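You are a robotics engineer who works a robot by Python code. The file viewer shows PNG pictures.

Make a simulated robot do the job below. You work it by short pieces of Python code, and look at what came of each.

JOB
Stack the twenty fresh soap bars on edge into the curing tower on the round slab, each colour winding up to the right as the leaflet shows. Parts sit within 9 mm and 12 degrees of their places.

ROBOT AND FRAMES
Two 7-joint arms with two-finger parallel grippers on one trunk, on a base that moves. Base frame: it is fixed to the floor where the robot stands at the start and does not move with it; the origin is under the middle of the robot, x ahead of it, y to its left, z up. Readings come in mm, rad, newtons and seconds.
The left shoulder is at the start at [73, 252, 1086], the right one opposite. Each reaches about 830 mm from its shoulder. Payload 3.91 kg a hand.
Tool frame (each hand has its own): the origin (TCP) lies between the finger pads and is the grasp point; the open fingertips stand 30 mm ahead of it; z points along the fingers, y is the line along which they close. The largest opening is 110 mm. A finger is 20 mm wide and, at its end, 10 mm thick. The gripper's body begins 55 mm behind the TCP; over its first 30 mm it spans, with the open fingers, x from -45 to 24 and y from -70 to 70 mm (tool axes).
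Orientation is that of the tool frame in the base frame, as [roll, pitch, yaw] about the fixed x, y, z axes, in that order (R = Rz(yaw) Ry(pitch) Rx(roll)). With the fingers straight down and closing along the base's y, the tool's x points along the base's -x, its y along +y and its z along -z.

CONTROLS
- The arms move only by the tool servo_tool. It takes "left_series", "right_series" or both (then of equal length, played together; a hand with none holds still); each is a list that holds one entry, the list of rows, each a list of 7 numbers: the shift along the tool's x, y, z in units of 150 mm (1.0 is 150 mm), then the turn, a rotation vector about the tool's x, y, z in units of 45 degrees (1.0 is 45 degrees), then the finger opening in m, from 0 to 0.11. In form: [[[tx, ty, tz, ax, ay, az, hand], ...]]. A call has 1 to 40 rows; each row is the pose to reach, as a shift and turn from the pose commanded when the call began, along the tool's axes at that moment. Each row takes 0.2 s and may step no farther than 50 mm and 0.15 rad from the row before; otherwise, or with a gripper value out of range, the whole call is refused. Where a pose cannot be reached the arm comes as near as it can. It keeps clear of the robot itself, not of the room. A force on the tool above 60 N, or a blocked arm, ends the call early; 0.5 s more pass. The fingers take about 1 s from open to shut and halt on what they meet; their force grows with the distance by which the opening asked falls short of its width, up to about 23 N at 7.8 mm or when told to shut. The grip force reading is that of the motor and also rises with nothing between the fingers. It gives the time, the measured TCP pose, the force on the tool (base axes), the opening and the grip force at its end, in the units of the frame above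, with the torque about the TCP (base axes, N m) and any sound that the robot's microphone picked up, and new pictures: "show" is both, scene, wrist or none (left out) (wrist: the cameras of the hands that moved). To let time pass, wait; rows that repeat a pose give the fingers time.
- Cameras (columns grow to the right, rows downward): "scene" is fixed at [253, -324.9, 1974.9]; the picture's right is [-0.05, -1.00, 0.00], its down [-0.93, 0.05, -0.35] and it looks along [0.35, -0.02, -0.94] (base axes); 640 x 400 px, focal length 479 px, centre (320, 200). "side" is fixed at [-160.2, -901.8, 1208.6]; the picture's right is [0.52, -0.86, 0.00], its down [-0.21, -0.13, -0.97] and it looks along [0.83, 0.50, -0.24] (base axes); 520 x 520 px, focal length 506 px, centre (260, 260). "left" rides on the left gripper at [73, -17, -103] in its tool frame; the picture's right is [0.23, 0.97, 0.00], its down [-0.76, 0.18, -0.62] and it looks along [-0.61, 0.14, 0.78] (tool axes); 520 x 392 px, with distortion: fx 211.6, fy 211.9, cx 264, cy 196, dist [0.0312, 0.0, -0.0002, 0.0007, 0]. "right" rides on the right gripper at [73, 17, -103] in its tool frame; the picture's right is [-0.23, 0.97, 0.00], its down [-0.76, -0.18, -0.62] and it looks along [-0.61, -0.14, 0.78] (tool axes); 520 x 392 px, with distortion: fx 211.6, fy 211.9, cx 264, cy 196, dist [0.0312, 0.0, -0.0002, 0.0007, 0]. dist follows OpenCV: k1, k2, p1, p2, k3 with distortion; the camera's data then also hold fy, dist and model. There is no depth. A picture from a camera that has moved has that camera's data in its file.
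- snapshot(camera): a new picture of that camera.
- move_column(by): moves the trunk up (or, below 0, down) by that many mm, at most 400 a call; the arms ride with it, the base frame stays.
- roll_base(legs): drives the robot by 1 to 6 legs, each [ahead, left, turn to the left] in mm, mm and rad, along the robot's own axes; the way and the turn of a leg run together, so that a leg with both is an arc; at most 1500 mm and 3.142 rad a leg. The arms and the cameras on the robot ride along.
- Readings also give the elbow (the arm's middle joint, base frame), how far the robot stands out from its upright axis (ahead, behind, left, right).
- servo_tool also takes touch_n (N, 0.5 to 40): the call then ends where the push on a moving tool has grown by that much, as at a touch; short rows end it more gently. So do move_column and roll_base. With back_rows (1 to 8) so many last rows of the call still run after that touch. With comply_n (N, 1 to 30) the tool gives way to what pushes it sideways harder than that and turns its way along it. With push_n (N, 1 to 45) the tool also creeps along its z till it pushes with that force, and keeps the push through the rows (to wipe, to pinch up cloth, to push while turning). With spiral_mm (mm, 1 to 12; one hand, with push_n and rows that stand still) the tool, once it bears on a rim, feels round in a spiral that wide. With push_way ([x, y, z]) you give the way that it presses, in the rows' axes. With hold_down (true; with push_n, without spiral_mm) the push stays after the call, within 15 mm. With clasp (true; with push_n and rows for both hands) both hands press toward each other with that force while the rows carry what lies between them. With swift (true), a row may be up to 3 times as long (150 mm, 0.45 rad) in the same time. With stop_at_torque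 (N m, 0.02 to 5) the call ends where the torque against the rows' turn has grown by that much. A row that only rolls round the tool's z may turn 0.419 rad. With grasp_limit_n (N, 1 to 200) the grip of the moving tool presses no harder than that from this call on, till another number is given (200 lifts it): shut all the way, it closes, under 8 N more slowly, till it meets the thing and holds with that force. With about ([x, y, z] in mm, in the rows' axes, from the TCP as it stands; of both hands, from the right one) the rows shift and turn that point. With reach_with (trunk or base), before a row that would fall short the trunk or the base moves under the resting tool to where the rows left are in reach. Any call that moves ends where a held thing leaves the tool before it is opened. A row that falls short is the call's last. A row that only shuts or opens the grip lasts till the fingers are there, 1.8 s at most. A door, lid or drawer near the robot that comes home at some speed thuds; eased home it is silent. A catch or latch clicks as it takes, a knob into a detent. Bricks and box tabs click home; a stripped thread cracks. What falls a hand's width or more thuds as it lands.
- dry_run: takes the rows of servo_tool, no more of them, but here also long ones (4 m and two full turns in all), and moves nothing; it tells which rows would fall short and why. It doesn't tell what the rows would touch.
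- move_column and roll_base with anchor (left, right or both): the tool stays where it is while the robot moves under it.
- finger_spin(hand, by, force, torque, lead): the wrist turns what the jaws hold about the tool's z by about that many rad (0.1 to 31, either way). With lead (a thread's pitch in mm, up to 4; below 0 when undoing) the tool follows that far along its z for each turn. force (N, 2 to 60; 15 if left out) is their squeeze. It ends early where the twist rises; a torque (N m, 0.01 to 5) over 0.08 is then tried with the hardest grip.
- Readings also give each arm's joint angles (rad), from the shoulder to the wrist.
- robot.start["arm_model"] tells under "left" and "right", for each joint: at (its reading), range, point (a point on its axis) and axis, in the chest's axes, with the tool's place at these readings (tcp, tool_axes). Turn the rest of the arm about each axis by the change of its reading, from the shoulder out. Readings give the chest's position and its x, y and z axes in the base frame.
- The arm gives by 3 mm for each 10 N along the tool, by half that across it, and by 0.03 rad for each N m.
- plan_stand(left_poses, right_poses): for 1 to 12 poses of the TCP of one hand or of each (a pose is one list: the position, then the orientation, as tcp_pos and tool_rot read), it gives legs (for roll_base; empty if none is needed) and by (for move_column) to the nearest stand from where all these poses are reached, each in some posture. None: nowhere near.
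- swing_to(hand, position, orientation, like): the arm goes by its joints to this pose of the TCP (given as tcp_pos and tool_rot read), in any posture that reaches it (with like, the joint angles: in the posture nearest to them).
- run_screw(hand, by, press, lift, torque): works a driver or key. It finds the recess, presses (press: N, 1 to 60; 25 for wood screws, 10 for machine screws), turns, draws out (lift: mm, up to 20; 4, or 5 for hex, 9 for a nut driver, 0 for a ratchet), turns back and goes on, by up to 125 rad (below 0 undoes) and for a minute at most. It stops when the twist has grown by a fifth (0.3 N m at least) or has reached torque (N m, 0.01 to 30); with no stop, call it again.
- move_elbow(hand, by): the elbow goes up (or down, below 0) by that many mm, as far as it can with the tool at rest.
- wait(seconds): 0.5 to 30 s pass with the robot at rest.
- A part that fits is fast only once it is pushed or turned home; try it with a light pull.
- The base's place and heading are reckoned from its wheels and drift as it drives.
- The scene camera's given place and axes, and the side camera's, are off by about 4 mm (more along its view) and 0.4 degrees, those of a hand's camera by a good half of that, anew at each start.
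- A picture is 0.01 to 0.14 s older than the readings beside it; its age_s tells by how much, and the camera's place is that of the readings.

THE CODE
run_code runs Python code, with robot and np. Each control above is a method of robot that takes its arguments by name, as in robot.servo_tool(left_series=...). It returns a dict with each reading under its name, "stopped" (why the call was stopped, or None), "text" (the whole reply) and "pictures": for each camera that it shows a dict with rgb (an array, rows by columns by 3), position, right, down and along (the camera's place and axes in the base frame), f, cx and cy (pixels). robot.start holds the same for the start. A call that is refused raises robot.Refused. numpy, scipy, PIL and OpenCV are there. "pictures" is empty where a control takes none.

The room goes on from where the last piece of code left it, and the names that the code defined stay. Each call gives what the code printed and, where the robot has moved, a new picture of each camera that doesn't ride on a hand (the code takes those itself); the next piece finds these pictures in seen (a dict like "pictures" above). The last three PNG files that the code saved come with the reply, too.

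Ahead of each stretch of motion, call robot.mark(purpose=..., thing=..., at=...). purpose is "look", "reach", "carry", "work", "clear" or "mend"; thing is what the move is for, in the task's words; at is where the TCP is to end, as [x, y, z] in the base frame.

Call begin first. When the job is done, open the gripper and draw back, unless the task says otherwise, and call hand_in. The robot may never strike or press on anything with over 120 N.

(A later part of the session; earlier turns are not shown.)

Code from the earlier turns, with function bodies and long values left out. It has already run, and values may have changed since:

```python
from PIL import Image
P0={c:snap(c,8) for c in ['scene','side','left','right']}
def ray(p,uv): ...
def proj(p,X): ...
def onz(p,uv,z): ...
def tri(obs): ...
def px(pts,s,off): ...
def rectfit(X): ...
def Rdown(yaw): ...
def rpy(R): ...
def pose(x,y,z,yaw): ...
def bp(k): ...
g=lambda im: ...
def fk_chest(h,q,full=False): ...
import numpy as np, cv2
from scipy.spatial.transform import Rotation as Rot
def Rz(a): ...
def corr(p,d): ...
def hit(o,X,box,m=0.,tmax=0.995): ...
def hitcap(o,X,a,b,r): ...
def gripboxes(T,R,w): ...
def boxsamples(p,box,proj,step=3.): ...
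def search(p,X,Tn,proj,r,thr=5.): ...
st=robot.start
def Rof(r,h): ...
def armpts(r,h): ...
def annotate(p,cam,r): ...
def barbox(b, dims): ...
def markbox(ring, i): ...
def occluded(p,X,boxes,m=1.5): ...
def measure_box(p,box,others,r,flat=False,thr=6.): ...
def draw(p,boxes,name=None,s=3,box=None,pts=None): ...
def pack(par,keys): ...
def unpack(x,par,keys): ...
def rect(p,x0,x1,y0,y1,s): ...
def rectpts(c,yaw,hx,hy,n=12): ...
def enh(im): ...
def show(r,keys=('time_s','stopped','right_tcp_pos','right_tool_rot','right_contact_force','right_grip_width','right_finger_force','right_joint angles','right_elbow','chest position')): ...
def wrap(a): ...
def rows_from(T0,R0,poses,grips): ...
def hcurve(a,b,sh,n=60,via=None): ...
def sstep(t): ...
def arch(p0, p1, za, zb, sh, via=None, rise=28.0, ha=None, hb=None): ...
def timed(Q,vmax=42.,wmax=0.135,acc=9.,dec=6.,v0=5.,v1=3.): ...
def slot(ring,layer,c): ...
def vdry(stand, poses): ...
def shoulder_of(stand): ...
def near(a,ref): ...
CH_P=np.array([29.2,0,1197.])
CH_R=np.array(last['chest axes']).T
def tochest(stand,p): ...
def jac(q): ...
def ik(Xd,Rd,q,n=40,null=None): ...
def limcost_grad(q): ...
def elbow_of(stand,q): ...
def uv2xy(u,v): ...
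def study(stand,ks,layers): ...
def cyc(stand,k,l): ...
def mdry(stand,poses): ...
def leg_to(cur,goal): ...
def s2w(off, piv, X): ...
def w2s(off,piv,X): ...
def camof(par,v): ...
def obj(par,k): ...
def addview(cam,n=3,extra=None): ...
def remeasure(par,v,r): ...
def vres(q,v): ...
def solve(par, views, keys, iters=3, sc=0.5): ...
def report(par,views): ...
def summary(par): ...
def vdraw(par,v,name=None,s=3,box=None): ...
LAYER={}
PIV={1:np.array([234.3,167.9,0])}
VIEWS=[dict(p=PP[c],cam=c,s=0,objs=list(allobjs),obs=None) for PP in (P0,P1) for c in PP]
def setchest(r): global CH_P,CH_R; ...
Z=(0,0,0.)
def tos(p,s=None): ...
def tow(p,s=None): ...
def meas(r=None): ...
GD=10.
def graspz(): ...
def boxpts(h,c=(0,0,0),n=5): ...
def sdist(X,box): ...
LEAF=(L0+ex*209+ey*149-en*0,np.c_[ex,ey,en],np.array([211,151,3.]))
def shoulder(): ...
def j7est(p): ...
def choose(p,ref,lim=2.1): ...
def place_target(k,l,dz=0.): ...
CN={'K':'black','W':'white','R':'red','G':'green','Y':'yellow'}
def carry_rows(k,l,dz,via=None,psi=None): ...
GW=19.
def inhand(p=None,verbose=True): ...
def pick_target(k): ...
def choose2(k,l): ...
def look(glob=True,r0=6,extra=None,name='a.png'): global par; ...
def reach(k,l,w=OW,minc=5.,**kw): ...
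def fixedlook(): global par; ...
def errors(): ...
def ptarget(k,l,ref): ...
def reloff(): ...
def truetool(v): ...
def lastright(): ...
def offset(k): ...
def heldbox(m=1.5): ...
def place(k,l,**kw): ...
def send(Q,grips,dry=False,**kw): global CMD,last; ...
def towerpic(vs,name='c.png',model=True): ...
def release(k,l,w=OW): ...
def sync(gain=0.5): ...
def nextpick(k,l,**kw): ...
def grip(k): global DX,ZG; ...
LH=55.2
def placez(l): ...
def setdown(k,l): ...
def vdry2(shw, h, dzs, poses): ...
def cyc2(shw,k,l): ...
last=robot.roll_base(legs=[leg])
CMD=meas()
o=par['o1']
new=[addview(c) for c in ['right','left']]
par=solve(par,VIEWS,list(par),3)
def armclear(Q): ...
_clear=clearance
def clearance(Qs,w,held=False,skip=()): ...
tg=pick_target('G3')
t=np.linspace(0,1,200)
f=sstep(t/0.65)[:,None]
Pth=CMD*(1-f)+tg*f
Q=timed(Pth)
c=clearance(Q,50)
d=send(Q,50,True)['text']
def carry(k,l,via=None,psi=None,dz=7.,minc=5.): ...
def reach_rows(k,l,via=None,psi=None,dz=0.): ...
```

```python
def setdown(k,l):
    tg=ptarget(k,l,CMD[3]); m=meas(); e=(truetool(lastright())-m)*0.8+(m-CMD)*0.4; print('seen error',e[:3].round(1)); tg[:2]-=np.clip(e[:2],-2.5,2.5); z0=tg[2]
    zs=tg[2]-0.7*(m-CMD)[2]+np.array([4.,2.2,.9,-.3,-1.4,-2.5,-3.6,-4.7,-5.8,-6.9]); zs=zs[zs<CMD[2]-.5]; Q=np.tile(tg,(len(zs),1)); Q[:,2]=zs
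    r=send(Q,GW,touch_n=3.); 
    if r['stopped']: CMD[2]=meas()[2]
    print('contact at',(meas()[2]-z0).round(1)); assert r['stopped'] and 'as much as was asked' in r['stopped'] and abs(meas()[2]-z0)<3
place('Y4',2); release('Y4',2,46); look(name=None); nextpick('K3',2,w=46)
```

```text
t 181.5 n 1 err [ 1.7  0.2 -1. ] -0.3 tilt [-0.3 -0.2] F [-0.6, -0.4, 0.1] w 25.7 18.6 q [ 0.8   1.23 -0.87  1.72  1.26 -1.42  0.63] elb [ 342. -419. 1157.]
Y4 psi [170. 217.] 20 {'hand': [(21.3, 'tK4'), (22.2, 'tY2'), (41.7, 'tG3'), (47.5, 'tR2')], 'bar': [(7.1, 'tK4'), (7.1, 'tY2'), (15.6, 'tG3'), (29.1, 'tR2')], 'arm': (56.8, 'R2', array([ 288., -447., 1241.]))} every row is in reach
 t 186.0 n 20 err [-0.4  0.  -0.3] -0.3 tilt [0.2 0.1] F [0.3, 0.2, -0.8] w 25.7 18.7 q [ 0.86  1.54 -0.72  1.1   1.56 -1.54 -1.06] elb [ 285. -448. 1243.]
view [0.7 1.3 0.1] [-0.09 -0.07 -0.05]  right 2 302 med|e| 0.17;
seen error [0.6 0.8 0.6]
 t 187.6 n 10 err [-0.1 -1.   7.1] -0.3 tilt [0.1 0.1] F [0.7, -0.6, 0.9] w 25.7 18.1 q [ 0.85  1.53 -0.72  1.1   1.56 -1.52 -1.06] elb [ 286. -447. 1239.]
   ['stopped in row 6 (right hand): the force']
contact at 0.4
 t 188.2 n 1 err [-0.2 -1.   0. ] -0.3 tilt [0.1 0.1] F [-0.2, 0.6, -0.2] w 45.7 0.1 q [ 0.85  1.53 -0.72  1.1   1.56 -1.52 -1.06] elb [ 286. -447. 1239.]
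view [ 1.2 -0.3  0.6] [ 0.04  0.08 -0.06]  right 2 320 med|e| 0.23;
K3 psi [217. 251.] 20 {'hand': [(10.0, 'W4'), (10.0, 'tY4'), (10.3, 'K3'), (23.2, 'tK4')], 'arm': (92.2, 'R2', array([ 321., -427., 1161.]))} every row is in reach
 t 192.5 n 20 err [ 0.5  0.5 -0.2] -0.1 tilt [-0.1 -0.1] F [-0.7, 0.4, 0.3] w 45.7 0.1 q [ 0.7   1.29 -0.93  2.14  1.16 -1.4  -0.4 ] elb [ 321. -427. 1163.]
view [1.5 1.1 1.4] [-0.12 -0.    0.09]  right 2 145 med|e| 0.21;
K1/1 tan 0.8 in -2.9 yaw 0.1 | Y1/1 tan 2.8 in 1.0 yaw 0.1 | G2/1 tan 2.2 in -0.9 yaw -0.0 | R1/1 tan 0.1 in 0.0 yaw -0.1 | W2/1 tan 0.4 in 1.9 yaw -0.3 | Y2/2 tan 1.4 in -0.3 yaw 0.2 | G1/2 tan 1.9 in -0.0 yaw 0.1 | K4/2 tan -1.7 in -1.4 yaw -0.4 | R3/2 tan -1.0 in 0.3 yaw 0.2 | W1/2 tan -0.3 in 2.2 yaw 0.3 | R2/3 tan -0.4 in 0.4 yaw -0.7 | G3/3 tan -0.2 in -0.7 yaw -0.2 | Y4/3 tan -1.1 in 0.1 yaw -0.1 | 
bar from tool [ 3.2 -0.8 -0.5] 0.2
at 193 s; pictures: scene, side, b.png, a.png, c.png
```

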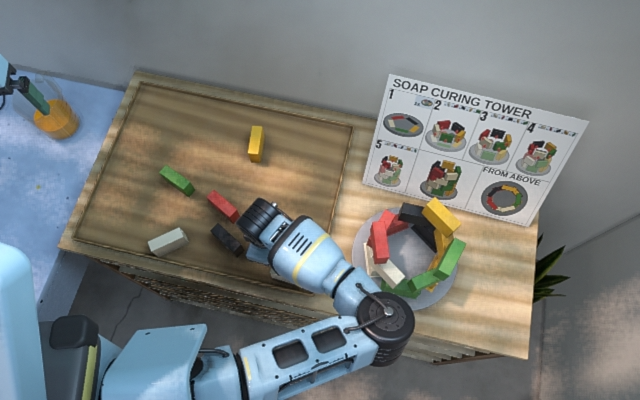

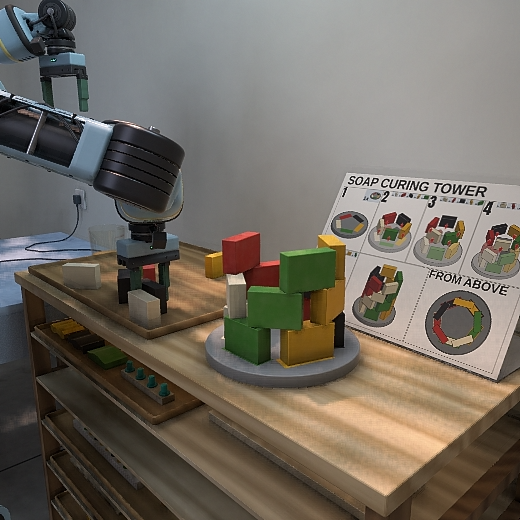

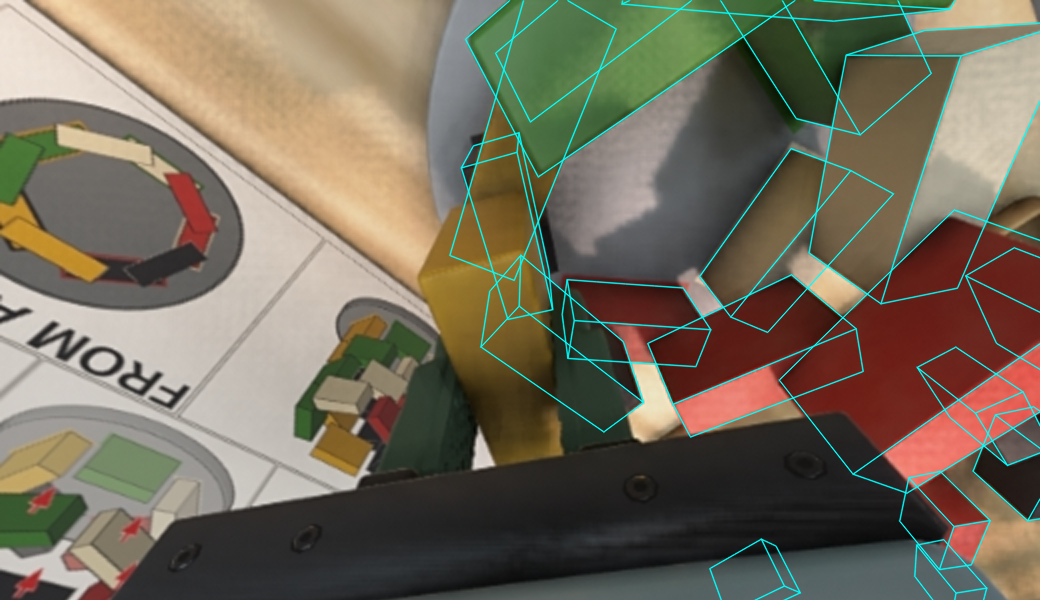

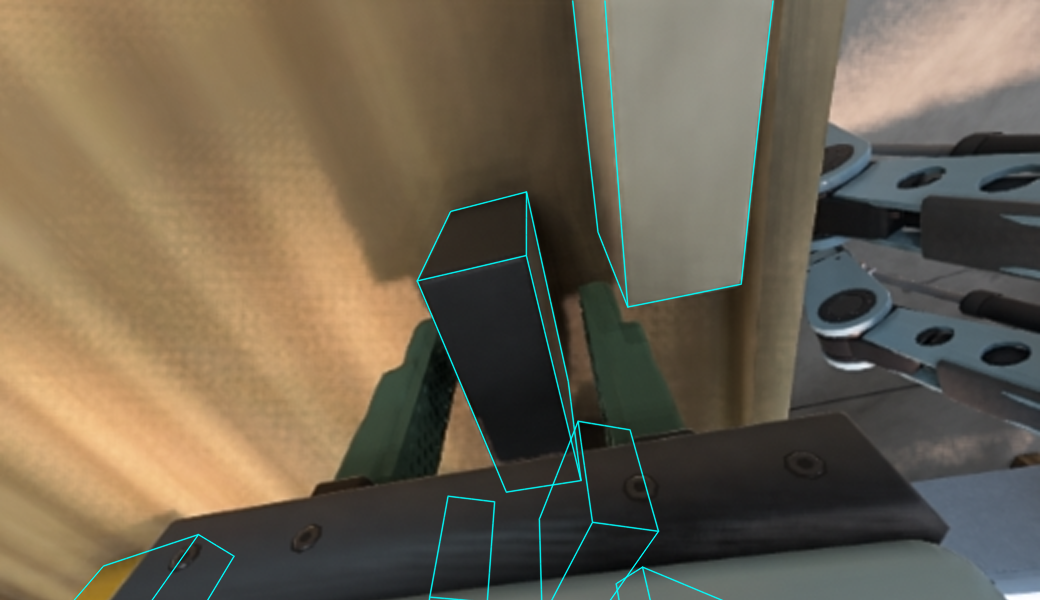

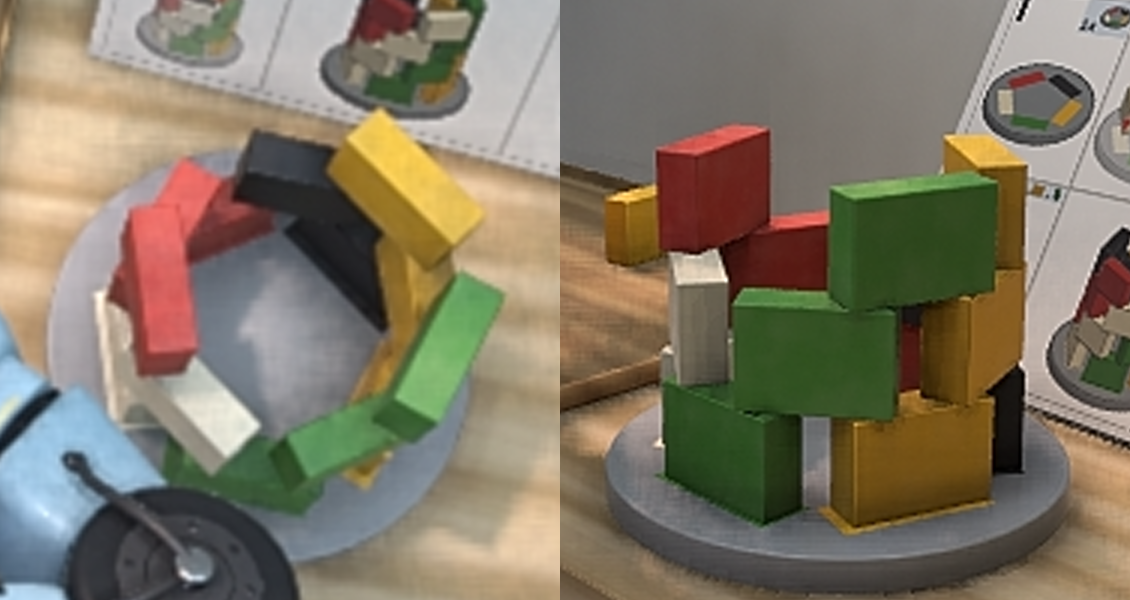

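```python
CAMAX=np.array([[-0.2267,0.974,0],[-0.7615,-0.1776,-0.6233],[-0.6073,-0.1408,0.7819]]).T
p=P0['right']; R0_=Rof(st,'right'); CAMAX=R0_.T@np.c_[p['right'],p['down'],p['along']]; CAMP=R0_.T@(p['position']-st['right_tcp_pos']); print(CAMP,CAMAX.T)
def tool_of(p):
    R=np.c_[p['right'],p['down'],p['along']]@CAMAX.T; return p['position']-R@CAMP,R
v=lastright(); print(tool_of(v['p'])[0],meas())
r=robot.snapshot(camera='right'); print(r.keys(), tool_of(r['pictures']['right'])[0], r.get('right_tcp_pos'))
# bar pose in the camera frame for all the pick views
for v in VIEWS:
    if v['cam']!='right': continue
    pc=camof(par,v); C=np.c_[pc['right'],pc['down'],pc['along']]
    d=par['c_right']; Cn=C@Rot.from_rotvec(d[3:]).as_matrix().T; pos=pc['position']-Cn@d[:3]; R=Cn@CAMAX.T; T=pos-R@CAMP
    for k in v['objs']:
        if k[0] in 'GYKRW':
            x=R.T@(np.r_[par[k][:2],graspz()]-T)
            if np.linalg.norm(x)<10: print(k,x.round(1),par[v['key']][:3].round(1),np.degrees(par[v['key']][3:]).round(2))
```

```text
[  71.9    16.31 -103.85] [[-0.23  0.97 -0.  ]
 [-0.76 -0.18 -0.62]
 [-0.61 -0.14  0.78]]
[ 543.59 -224.34  907.61] [ 544.3  -221.6   909.8     4.38]
dict_keys(['stopped', 'text', 'taken', 'pictures']) [ 543.59 -224.34  907.61] None
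K1 [-1.5  0.4 -1.1] [-0.3  0.5  0.6] [ 0.13 -0.05  0.05]
Y1 [-3.6 -3.  -1.4] [0.9 0.8 0.8] [ 0.04  0.01 -0.07]
G2 [-1.1  0.  -1.7] [ 1.4 -0.3  1. ] [-0.01 -0.02  0.07]
R1 [ 1.9  1.6 -2. ] [-1.6 -0.6  1.2] [ 0.02 -0.    0.04]
W2 [ 0.1  1.6 -2.4] [ 0.  -0.2 -0.2] [0.03 0.02 0.07]
Y2 [-2.5 -1.3 -0.5] [0.1 1.  0.4] [-0.1   0.05  0.02]
G1 [ 1.6 -1.4 -1.3] [-0.1  0.8  1. ] [-0.06 -0.07 -0.09]
K4 [-0.1 -1.2 -0.6] [ 1.2  0.6 -0. ] [ 0.08  0.   -0.04]
R3 [ 0.9 -0.2 -2.3] [-1.1  0.2  0.5] [ 0.01 -0.03 -0.02]
W1 [-0.7  0.1 -1.3] [0.5 0.4 0. ] [0.   0.05 0.  ]
R2 [ 0.8 -2.3 -1.5] [-0.4  0.9  1.4] [-0.14  0.    0.04]
G3 [-1.  -0.4 -2. ] [-0.3  1.5  0.9] [-0.    0.09 -0.04]
Y4 [ 0.9 -0.4 -0.2] [ 1.2  1.6 -0.7] [-0.08 -0.02 -0.2 ]
K3 [ 0.4 -0.6 -2.7] [1.5 1.1 1.4] [-0.12 -0.    0.09]
at 193 s; pictures: none, as the robot has not moved
```

```python
CAMP=np.array([73,17,-103.])
def truetool(v):
    b=corr(v['p'],par['c_right']+par[v['key']]); C=np.c_[b['right'],b['down'],b['along']]; d=par['c_right']
    Cn=C@Rot.from_rotvec(d[3:]).as_matrix().T; R=Cn@CAMAX.T; T=b['position']-Cn@d[:3]-R@CAMP
    return np.r_[T,CMD[3]+wrap(np.arctan2(R[1,0],R[0,0])-CMD[3])]
def setdown(k,l):
    tg=ptarget(k,l,CMD[3]); m=meas(); e=(truetool(lastright())-CMD)*0.75; print('seen error',e[:3].round(1)); tg[:2]-=np.clip(e[:2],-2.5,2.5); z0=tg[2]
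    zs=tg[2]-0.7*(m-CMD)[2]+np.array([4.,2.2,.9,-.3,-1.4,-2.5,-3.6,-4.7,-5.8,-6.9]); zs=zs[zs<CMD[2]-.5]; Q=np.tile(tg,(len(zs),1)); Q[:,2]=zs
    r=send(Q,GW,touch_n=3.); 
    if r['stopped']: CMD[2]=meas()[2]
    print('contact at',(meas()[2]-z0).round(1)); assert r['stopped'] and 'as much as was asked' in r['stopped'] and abs(meas()[2]-z0)<3.5
offset('K3')
place('K3',2); release('K3',2); look(name=None); nextpick('W4',2)
```

```text
bar from tool [ 1.5  0.1 -1.8] 0.1
 t 193.3 n 1 err [ 0.6  0.7 -0.1] -0.1 tilt [-0.1 -0.1] F [0.4, -1.0, 0.9] w 25.7 18.5 q [ 0.7   1.29 -0.93  2.14  1.16 -1.4  -0.4 ] elb [ 321. -427. 1163.]
K3 psi [251. 290.] 19 {'hand': [(11.7, 'W4'), (22.4, 'tR3'), (23.7, 'tK4'), (35.3, 'tR2')], 'bar': [(7.9, 'tK4'), (7.9, 'tR3'), (10.5, 'tR2'), (14.6, 'tY4')], 'arm': (94.9, 'R2', array([ 279., -448., 1250.]))} every row is in reach
 t 197.5 n 19 err [ 0.  -1.3 -0.7] -0.3 tilt [ 0.  -0.2] F [0.3, -0.5, -1.0] w 25.7 17.7 q [ 0.81  1.58 -0.71  1.43  1.58 -1.5  -2.01] elb [ 281. -448. 1251.]
view [1.9 1.8 0.7] [-0.01  0.06  0.09]  right 2 287 med|e| 0.24;
seen error [-0.8 -0.5 -1. ]
 t 199.6 n 10 err [-1.5  0.6  4.4] -0.3 tilt [ 0.  -0.2] F [-0.4, 0.3, 0.3] w 25.7 18.3 q [ 0.8   1.57 -0.72  1.43  1.58 -1.48 -2.01] elb [ 277. -450. 1248.]
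   ['stopped in row 8 (right hand): the force']
contact at -2.0
 t 200.4 n 1 err [-0.7 -0.4 -0.2] -0.1 tilt [-0.1 -0.1] F [-0.2, -0.9, -0.4] w 49.9 0.1 q [ 0.8   1.57 -0.71  1.43  1.58 -1.49 -2.02] elb [ 277. -450. 1248.]
view [1.2 1.  0.6] [0.03 0.03 0.04]  right 2 345 med|e| 0.23;
W4 psi [290. 250.] 18 {'hand': [(11.5, 'tK3'), (12.3, 'W4'), (22.5, 'tR3'), (25.4, 'tR2')], 'arm': (106.3, 'R2', array([ 274., -448., 1235.]))} every row is in reach
 t 204.3 n 18 err [-3.1 -1.   1. ] 0.2 tilt [ 0.1 -0.1] F [-0.5, 0.3, 0.2] w 49.9 0.1 q [ 0.58  1.58 -0.99  2.28  1.18 -1.14 -0.39] elb [ 274. -450. 1236.]
view [1.  0.1 1. ] [-0.1   0.03  0.05]  right 2 88 med|e| 0.24;
K1/1 tan 0.8 in -2.9 yaw 0.1 | Y1/1 tan 2.8 in 1.0 yaw 0.1 | G2/1 tan 2.2 in -0.9 yaw -0.0 | R1/1 tan 0.1 in 0.0 yaw -0.1 | W2/1 tan 0.4 in 1.8 yaw -0.4 | Y2/2 tan 1.4 in -0.2 yaw 0.2 | G1/2 tan 1.9 in -0.0 yaw 0.1 | K4/2 tan -1.7 in -1.5 yaw -0.4 | R3/2 tan -1.0 in 0.2 yaw 0.1 | W1/2 tan -0.4 in 2.2 yaw 0.3 | R2/3 tan -1.6 in 0.3 yaw -0.4 | G3/3 tan -0.2 in -0.8 yaw -0.2 | Y4/3 tan -0.4 in 0.3 yaw -0.3 | K3/3 tan 1.4 in 0.2 yaw -0.2 | 
bar from tool [-0.6 -0.5 -1.2] -0.1
at 204 s; pictures: scene, side, b.png, a.png, c.png
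```

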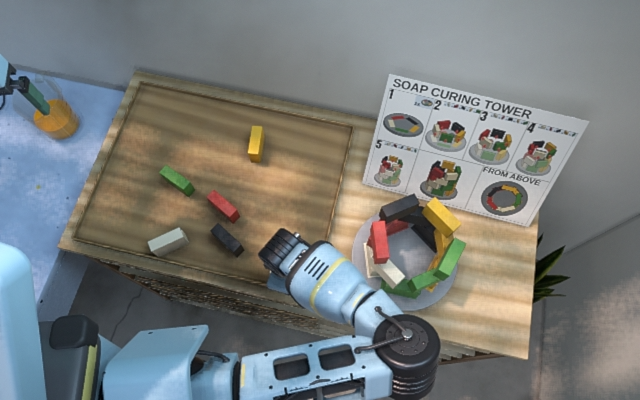

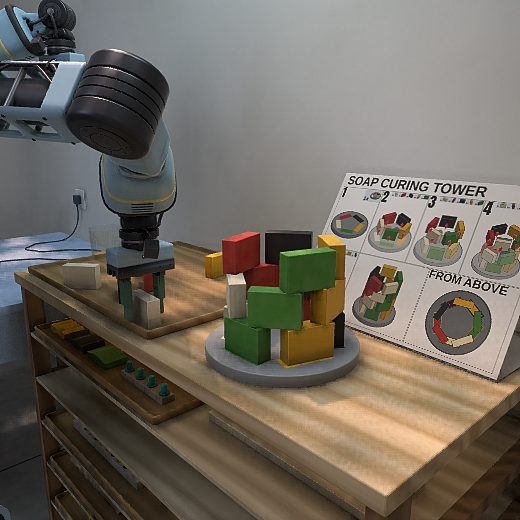

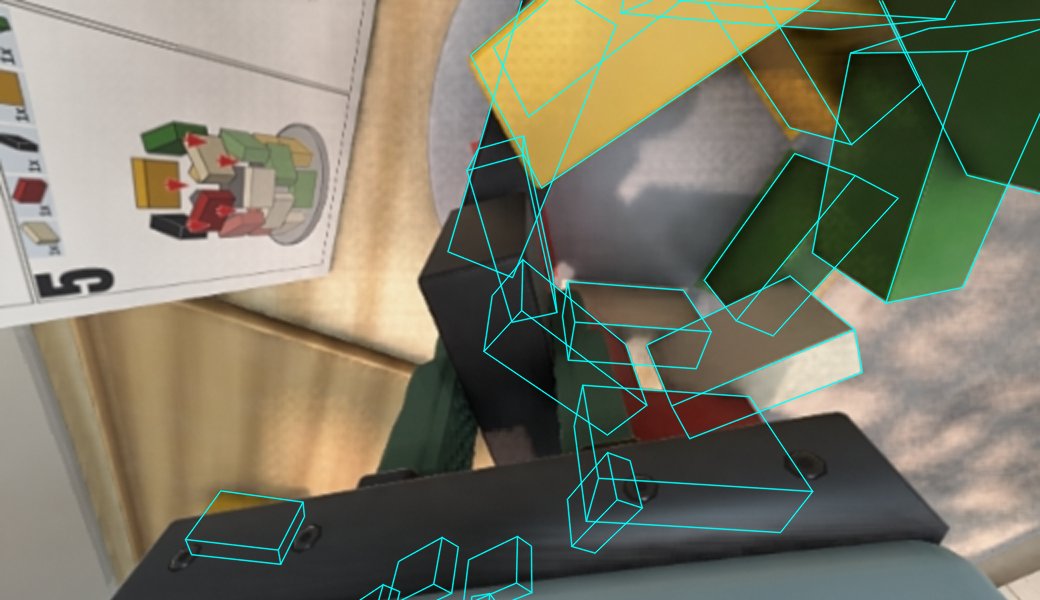

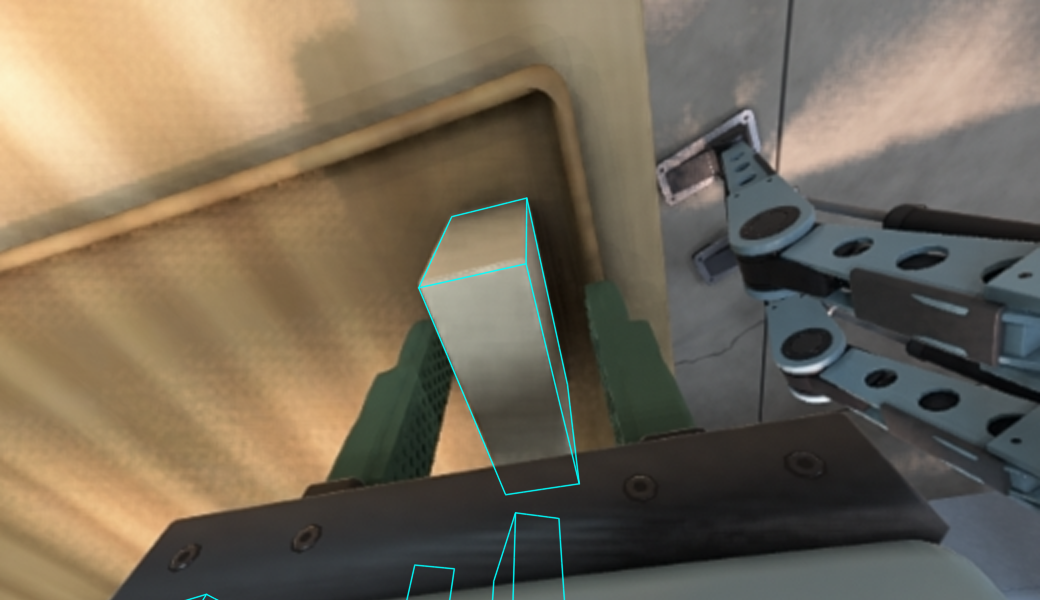

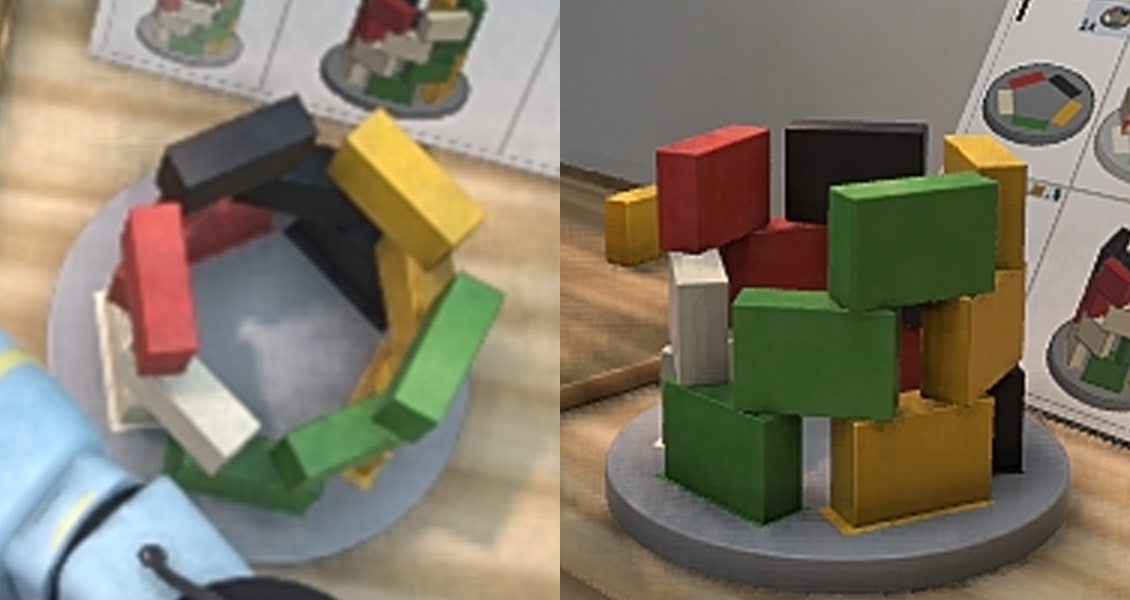

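```python
place('W4',2); release('W4',2); look(name=None); nextpick('G4',3)
```

```text
t 205.4 n 1 err [-0.4  0.8  0.5] 0.2 tilt [ 0.1 -0.1] F [-0.7, 0.9, -0.5] w 25.7 18.5 q [ 0.58  1.57 -0.99  2.28  1.18 -1.15 -0.4 ] elb [ 277. -451. 1237.]
W4 psi [250. 254.] 18 {'hand': [(23.1, 'tW1'), (23.5, 'tG1'), (37.7, 'tG3'), (38.9, 'tR2')], 'bar': [(8.5, 'tG1'), (8.5, 'tW1'), (12.3, 'tG3'), (14.0, 'tR2')], 'arm': (110.3, 'R2', array([ 167., -427., 1354.]))} every row is in reach
 t 209.3 n 18 err [-1.1  0.6  0.8] -0.1 tilt [-0.1 -0.2] F [-0.1, -0.6, -1.6] w 25.7 18.1 q [ 0.97  2.06 -1.22  1.8   1.84 -1.16 -1.5 ] elb [ 164. -427. 1347.]
view [-0.3 -0.2  0.2] [-0.01 -0.06 -0.  ]  right 2 386 med|e| 0.32;
seen error [-0.2  0.3  0.5]
 t 211.5 n 10 err [ 0.1 -0.3  7.2] -0.1 tilt [-0.1 -0.1] F [0.4, 0.8, 0.3] w 25.7 18.2 q [ 0.96  2.05 -1.23  1.79  1.83 -1.14 -1.5 ] elb [ 166. -424. 1350.]
   ['stopped in row 8 (right hand): the force']
contact at -0.3
 t 212.0 n 1 err [ 0.  -0.3  0. ] -0.2 tilt [-0.1 -0.1] F [-0.5, 0.8, -0.1] w 49.9 0.0 q [ 0.96  2.05 -1.23  1.79  1.83 -1.14 -1.5 ] elb [ 166. -424. 1350.]
view [ 2.3 -1.2 -0.1] [-0.07  0.    0.13]  right 2 465 med|e| 0.36;
G4 psi [254. 231.] 24 {'hand': [(11.9, 'tW4'), (12.3, 'G4'), (26.3, 'tG1'), (26.5, 'tW1')], 'arm': (51.6, 'R2', array([ 502., -204., 1063.]))} every row is in reach
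 t 217.2 n 24 err [ 0.3 -0.3 -3. ] 0.2 tilt [-0.3 -0.3] F [0.0, 0.0, 0.0] w 49.9 0.0 q [ 1.18  0.43 -1.14  1.4   1.04 -1.64 -0.01] elb [ 514. -220. 1090.]
view [-0.6 -1.2  1. ] [-0.11  0.06  0.03]  right 2 85 med|e| 0.26;
K1/1 tan 0.8 in -2.9 yaw 0.1 | Y1/1 tan 2.8 in 1.0 yaw 0.1 | G2/1 tan 2.2 in -0.9 yaw -0.0 | R1/1 tan 0.1 in 0.0 yaw -0.1 | W2/1 tan 0.4 in 1.8 yaw -0.4 | Y2/2 tan 1.4 in -0.2 yaw 0.1 | G1/2 tan 1.9 in -0.0 yaw 0.2 | K4/2 tan -1.8 in -1.5 yaw -0.4 | R3/2 tan -1.0 in 0.2 yaw 0.1 | W1/2 tan -0.4 in 2.2 yaw 0.3 | R2/3 tan -1.8 in 0.3 yaw -0.3 | G3/3 tan -0.2 in -0.9 yaw -0.2 | Y4/3 tan -0.2 in 0.2 yaw -0.3 | K3/3 tan 1.6 in -0.0 yaw -0.2 | W4/3 tan 0.9 in 0.4 yaw -0.3 | 
bar from tool [ 0.9  1.3 -4.4] -0.2
at 217 s; pictures: scene, side, b.png, a.png, c.png
```

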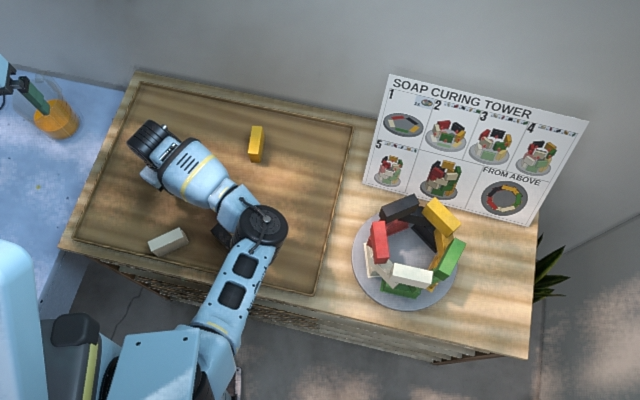

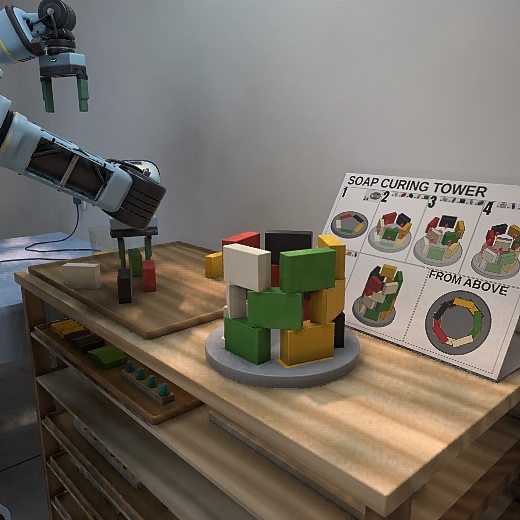

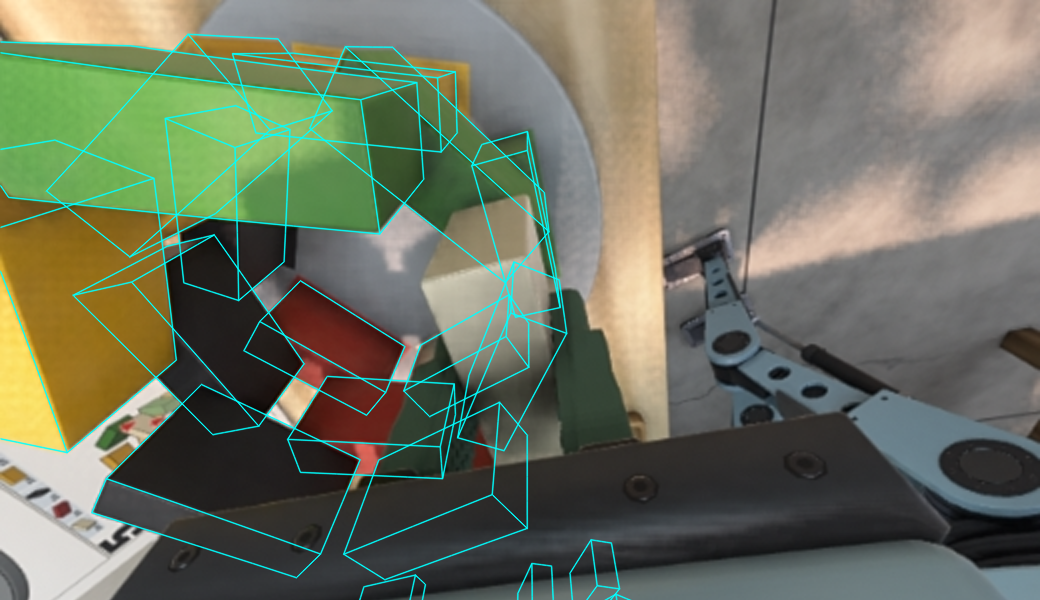

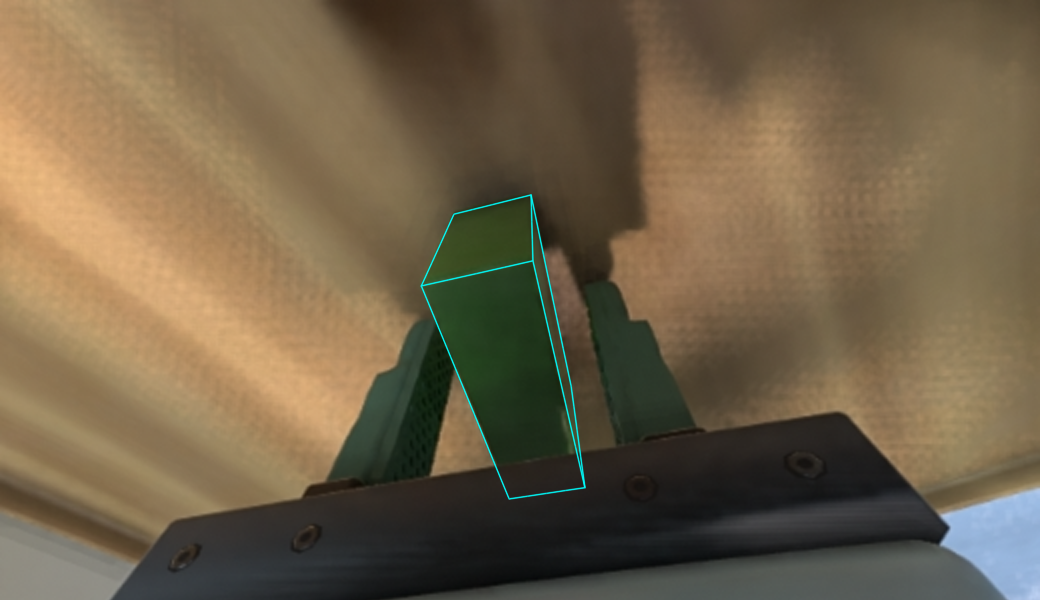

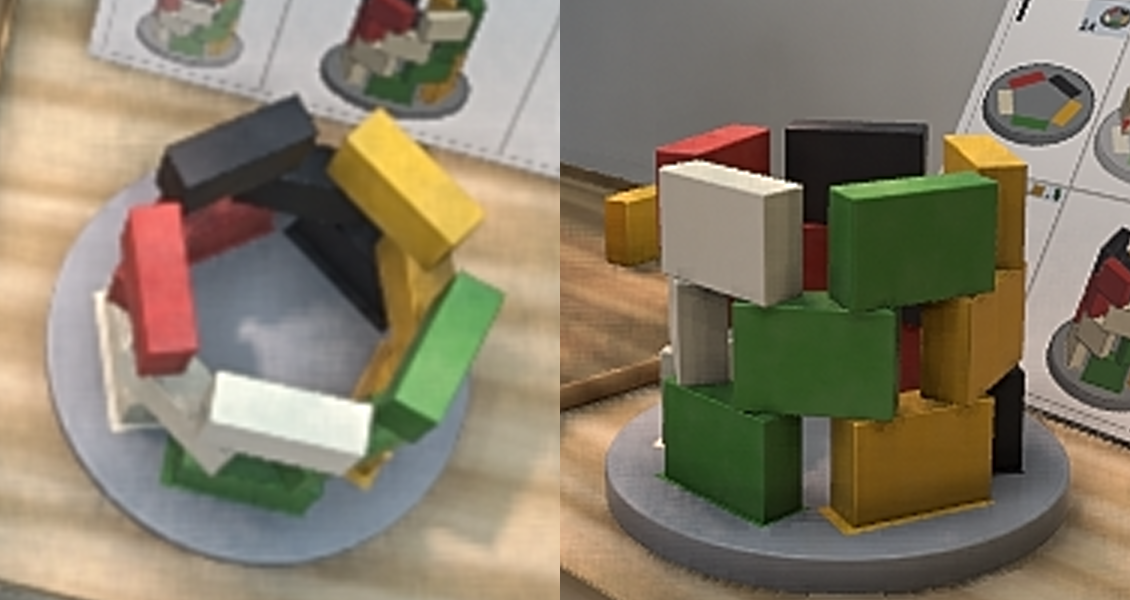

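```python
place('G4',3); release('G4',3); look(name=None); nextpick('Y3',3)
```

```text
t 218.3 n 1 err [ 0.4 -1.6 -1.8] -0.2 tilt [-0.3 -0.4] F [0.1, -0.3, -0.2] w 25.7 18.9 q [ 1.18  0.43 -1.14  1.4   1.04 -1.65 -0.  ] elb [ 514. -220. 1090.]
G4 psi [231. 182.] 25 {'hand': [(20.9, 'tY4'), (21.4, 'tG3'), (57.1, 'R4'), (62.2, 'tK3')], 'bar': [(6.2, 'tG3'), (6.2, 'tY4'), (35.5, 'R4'), (48.0, 'tK3')], 'arm': (70.4, 'R2', array([ 252., -450., 1275.]))} every row is in reach
 t 223.8 n 25 err [-0.5 -1.1 -1.7] -0.0 tilt [-0.1  0. ] F [0.4, 0.7, -1.2] w 25.7 18.2 q [ 1.1   1.67 -0.91  1.14  1.62 -1.61 -0.5 ] elb [ 255. -450. 1274.]
view [-0.2 -0.8  0.4] [-0.01 -0.05 -0.01]  right 2 402 med|e| 0.23;
seen error [ 1.4 -1.9 -0.9]
 t 225.8 n 10 err [0.6 0.4 5.4] 0.0 tilt [-0.3  0.1] F [1.0, 0.0, 0.3] w 25.7 17.8 q [ 1.09  1.69 -0.94  1.17  1.64 -1.58 -0.48] elb [ 250. -450. 1271.]
   ['stopped in row 8 (right hand): the force']
contact at -0.3
 t 226.6 n 1 err [-0.9  1.2  0.1] 0.0 tilt [-0.3 -0. ] F [0.3, -0.6, 0.5] w 49.5 0.0 q [ 1.09  1.69 -0.94  1.18  1.64 -1.58 -0.48] elb [ 248. -451. 1272.]
view [-0.7  0.5 -0.4] [-0.02 -0.06  0.09]  right 2 417 med|e| 0.23;
Y3 psi [182. 171.] 24 {'hand': [(11.0, 'tG4'), (12.3, 'Y3'), (22.7, 'tG3'), (23.1, 'tY4')], 'arm': (76.0, 'R2', array([ 517., -251., 1118.]))} every row is in reach
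 t 231.6 n 24 err [ 0.9  0.5 -0.3] -0.1 tilt [-0. -0.] F [-0.6, 0.2, 0.4] w 49.5 0.0 q [ 1.28  0.53 -1.02  0.88  1.08 -1.53  0.43] elb [ 518. -255. 1126.]
view [-0.4  0.6  0.2] [ 0.04 -0.05  0.06]  right 2 89 med|e| 0.18;
K1/1 tan 0.8 in -2.9 yaw 0.1 | Y1/1 tan 2.8 in 1.0 yaw 0.1 | G2/1 tan 2.2 in -1.0 yaw -0.0 | R1/1 tan 0.1 in 0.1 yaw -0.1 | W2/1 tan 0.4 in 1.8 yaw -0.4 | Y2/2 tan 1.4 in -0.2 yaw 0.1 | G1/2 tan 1.9 in -0.0 yaw 0.2 | K4/2 tan -1.8 in -1.5 yaw -0.4 | R3/2 tan -1.0 in 0.2 yaw 0.1 | W1/2 tan -0.4 in 2.2 yaw 0.3 | R2/3 tan -1.7 in 0.2 yaw -0.4 | G3/3 tan -0.2 in -0.8 yaw -0.2 | Y4/3 tan -0.2 in 0.2 yaw -0.3 | K3/3 tan 1.6 in -0.1 yaw -0.2 | W4/3 tan 0.8 in 0.6 yaw -0.2 | G4/4 tan -0.8 in 1.4 yaw -1.2 | 
bar from tool [ 2.4 -0.  -1.2] 0.2
at 232 s; pictures: scene, side, b.png, a.png, c.png
```

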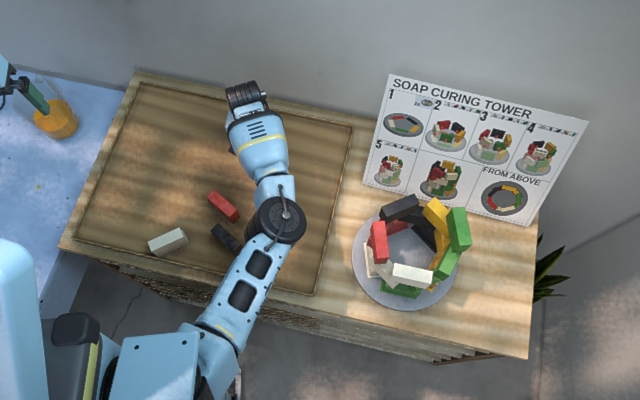

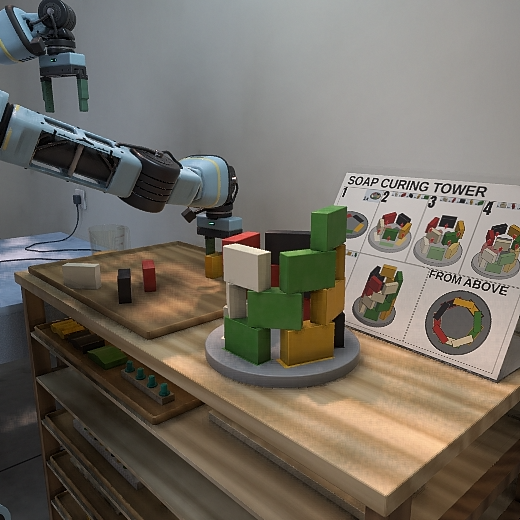

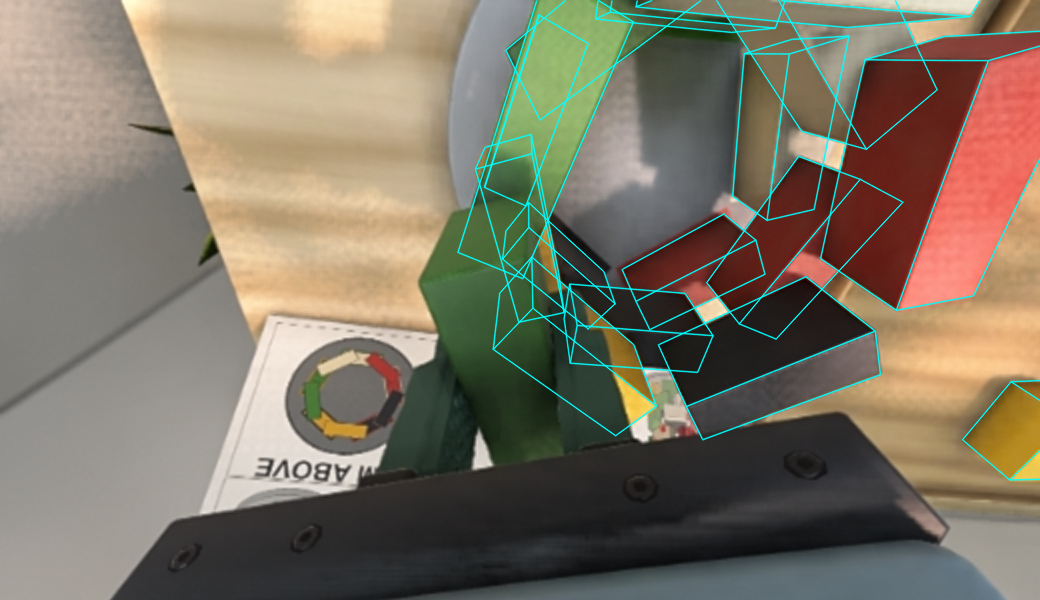

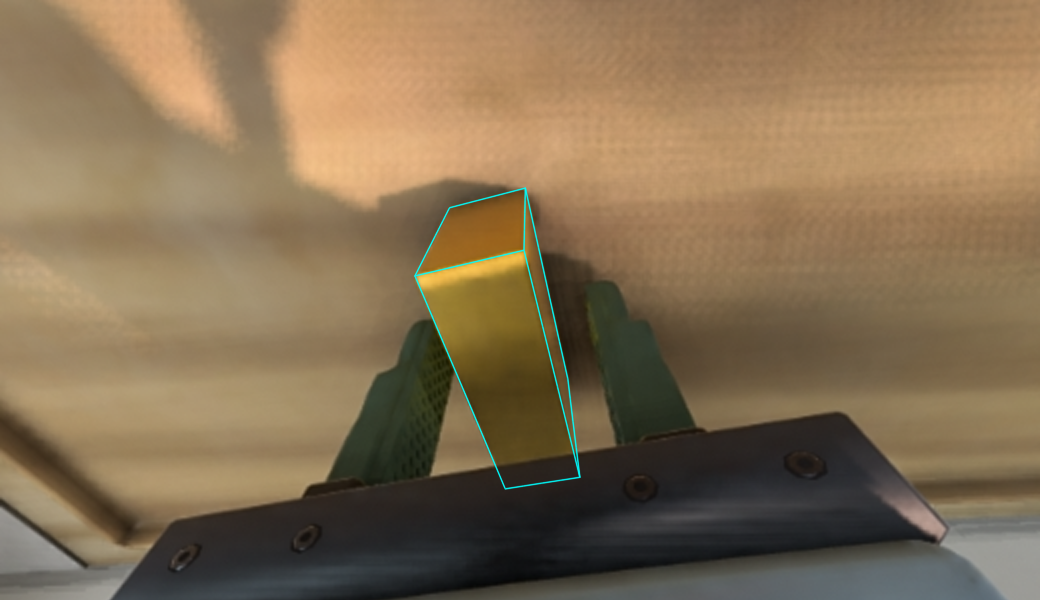

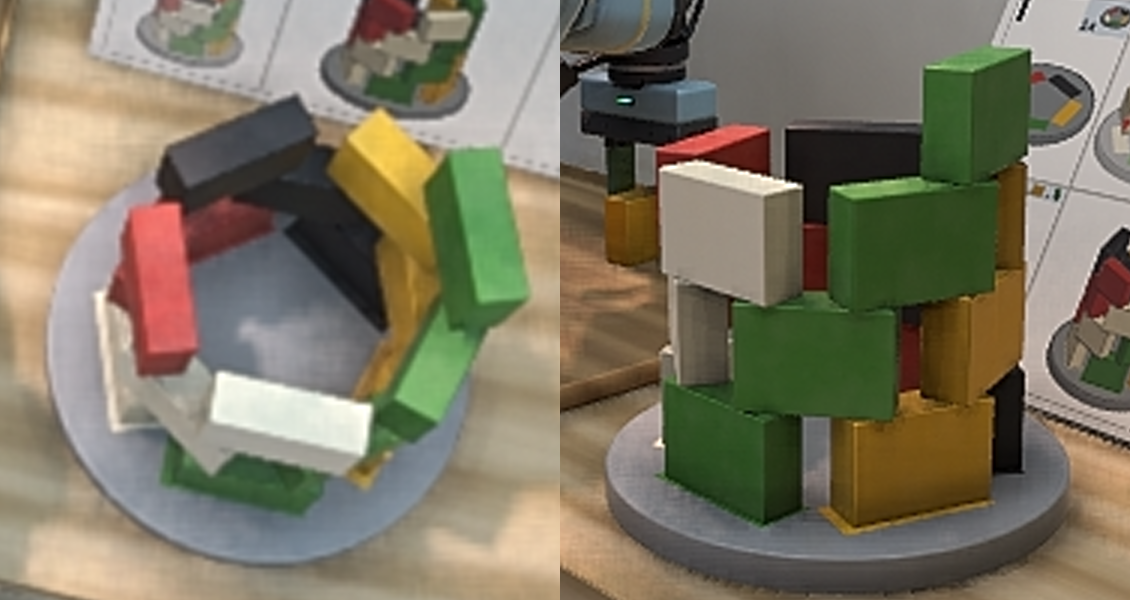

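```python
place('Y3',3); release('Y3',3); look(name=None); nextpick('W3',3)
```

```text
t 232.7 n 1 err [-0.6 -0.8 -1.9] -0.1 tilt [-0.  -0.1] F [-0.6, 0.0, 0.2] w 25.5 18.5 q [ 1.28  0.53 -1.02  0.88  1.08 -1.53  0.43] elb [ 518. -255. 1126.]
Y3 psi [171. 254.] 23 {'hand': [(20.9, 'tK3'), (21.7, 'tY4'), (39.8, 'tG4'), (72.8, 'tR2')], 'bar': [(6.2, 'tK3'), (6.2, 'tY4'), (14.6, 'tG4'), (55.5, 'tR2')], 'arm': (90.6, 'R2', array([ 299., -446., 1246.]))} every row is in reach
 t 237.7 n 23 err [-1.6 -0.5  0.6] 0.0 tilt [-0. -0.] F [0.2, 0.3, -1.8] w 25.5 19.3 q [ 1.31  1.51 -0.98  1.2   1.49 -1.71 -1.57] elb [ 297. -448. 1245.]
view [-0.3  1.3 -0.1] [ 0.   -0.01 -0.1 ]  right 2 379 med|e| 0.25;
seen error [ 0.2 -0.4  0. ]
 t 239.3 n 10 err [ 0.1 -0.6  7. ] 0.0 tilt [-0. -0.] F [0.0, 0.7, 0.4] w 25.5 18.4 q [ 1.3   1.51 -0.99  1.21  1.5  -1.69 -1.56] elb [ 299. -447. 1244.]
   ['stopped in row 6 (right hand): the force']
contact at -0.3
 t 239.8 n 1 err [ 0.2 -0.6 -0.1] 0.0 tilt [-0. -0.] F [-0.4, -0.6, -0.3] w 49.9 0.0 q [ 1.3   1.51 -0.99  1.21  1.5  -1.69 -1.56] elb [ 299. -447. 1244.]
view [0.7 0.6 0.7] [-0.   -0.03 -0.05]  right 2 427 med|e| 0.24;
W3 psi [254. 293.] 25 {'hand': [(12.0, 'tY3'), (12.3, 'W3'), (23.2, 'tK3'), (24.7, 'tY4')], 'arm': (71.6, 'R2', array([ 483., -280., 1091.]))} every row is in reach
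 t 245.2 n 25 err [ 1.  -0.7  0.3] -0.1 tilt [0.2 0. ] F [-0.2, 0.0, -0.6] w 49.9 0.1 q [ 1.12  0.62 -1.33  2.02  1.06 -1.66 -0.62] elb [ 480. -281. 1086.]
view [ 0.9 -0.1  2.6] [-0.15  0.09  0.04]  right 2 85 med|e| 0.36;
K1/1 tan 0.8 in -2.9 yaw 0.1 | Y1/1 tan 2.8 in 1.0 yaw 0.1 | G2/1 tan 2.2 in -1.0 yaw -0.0 | R1/1 tan 0.1 in 0.1 yaw -0.2 | W2/1 tan 0.4 in 1.8 yaw -0.4 | Y2/2 tan 1.4 in -0.2 yaw 0.1 | G1/2 tan 1.9 in -0.0 yaw 0.2 | K4/2 tan -1.8 in -1.5 yaw -0.4 | R3/2 tan -1.0 in 0.2 yaw 0.1 | W1/2 tan -0.4 in 2.2 yaw 0.3 | R2/3 tan -1.8 in 0.2 yaw -0.4 | G3/3 tan -0.2 in -0.8 yaw -0.3 | Y4/3 tan -0.1 in 0.2 yaw -0.4 | K3/3 tan 1.6 in -0.1 yaw -0.2 | W4/3 tan 1.1 in 0.5 yaw -0.4 | G4/4 tan -0.4 in 1.1 yaw -0.2 | Y3/4 tan 0.2 in -0.3 yaw 0.2 | 
bar from tool [ 0.9  0.3 -1. ] 0.0
at 245 s; pictures: scene, side, b.png, a.png, c.png
```

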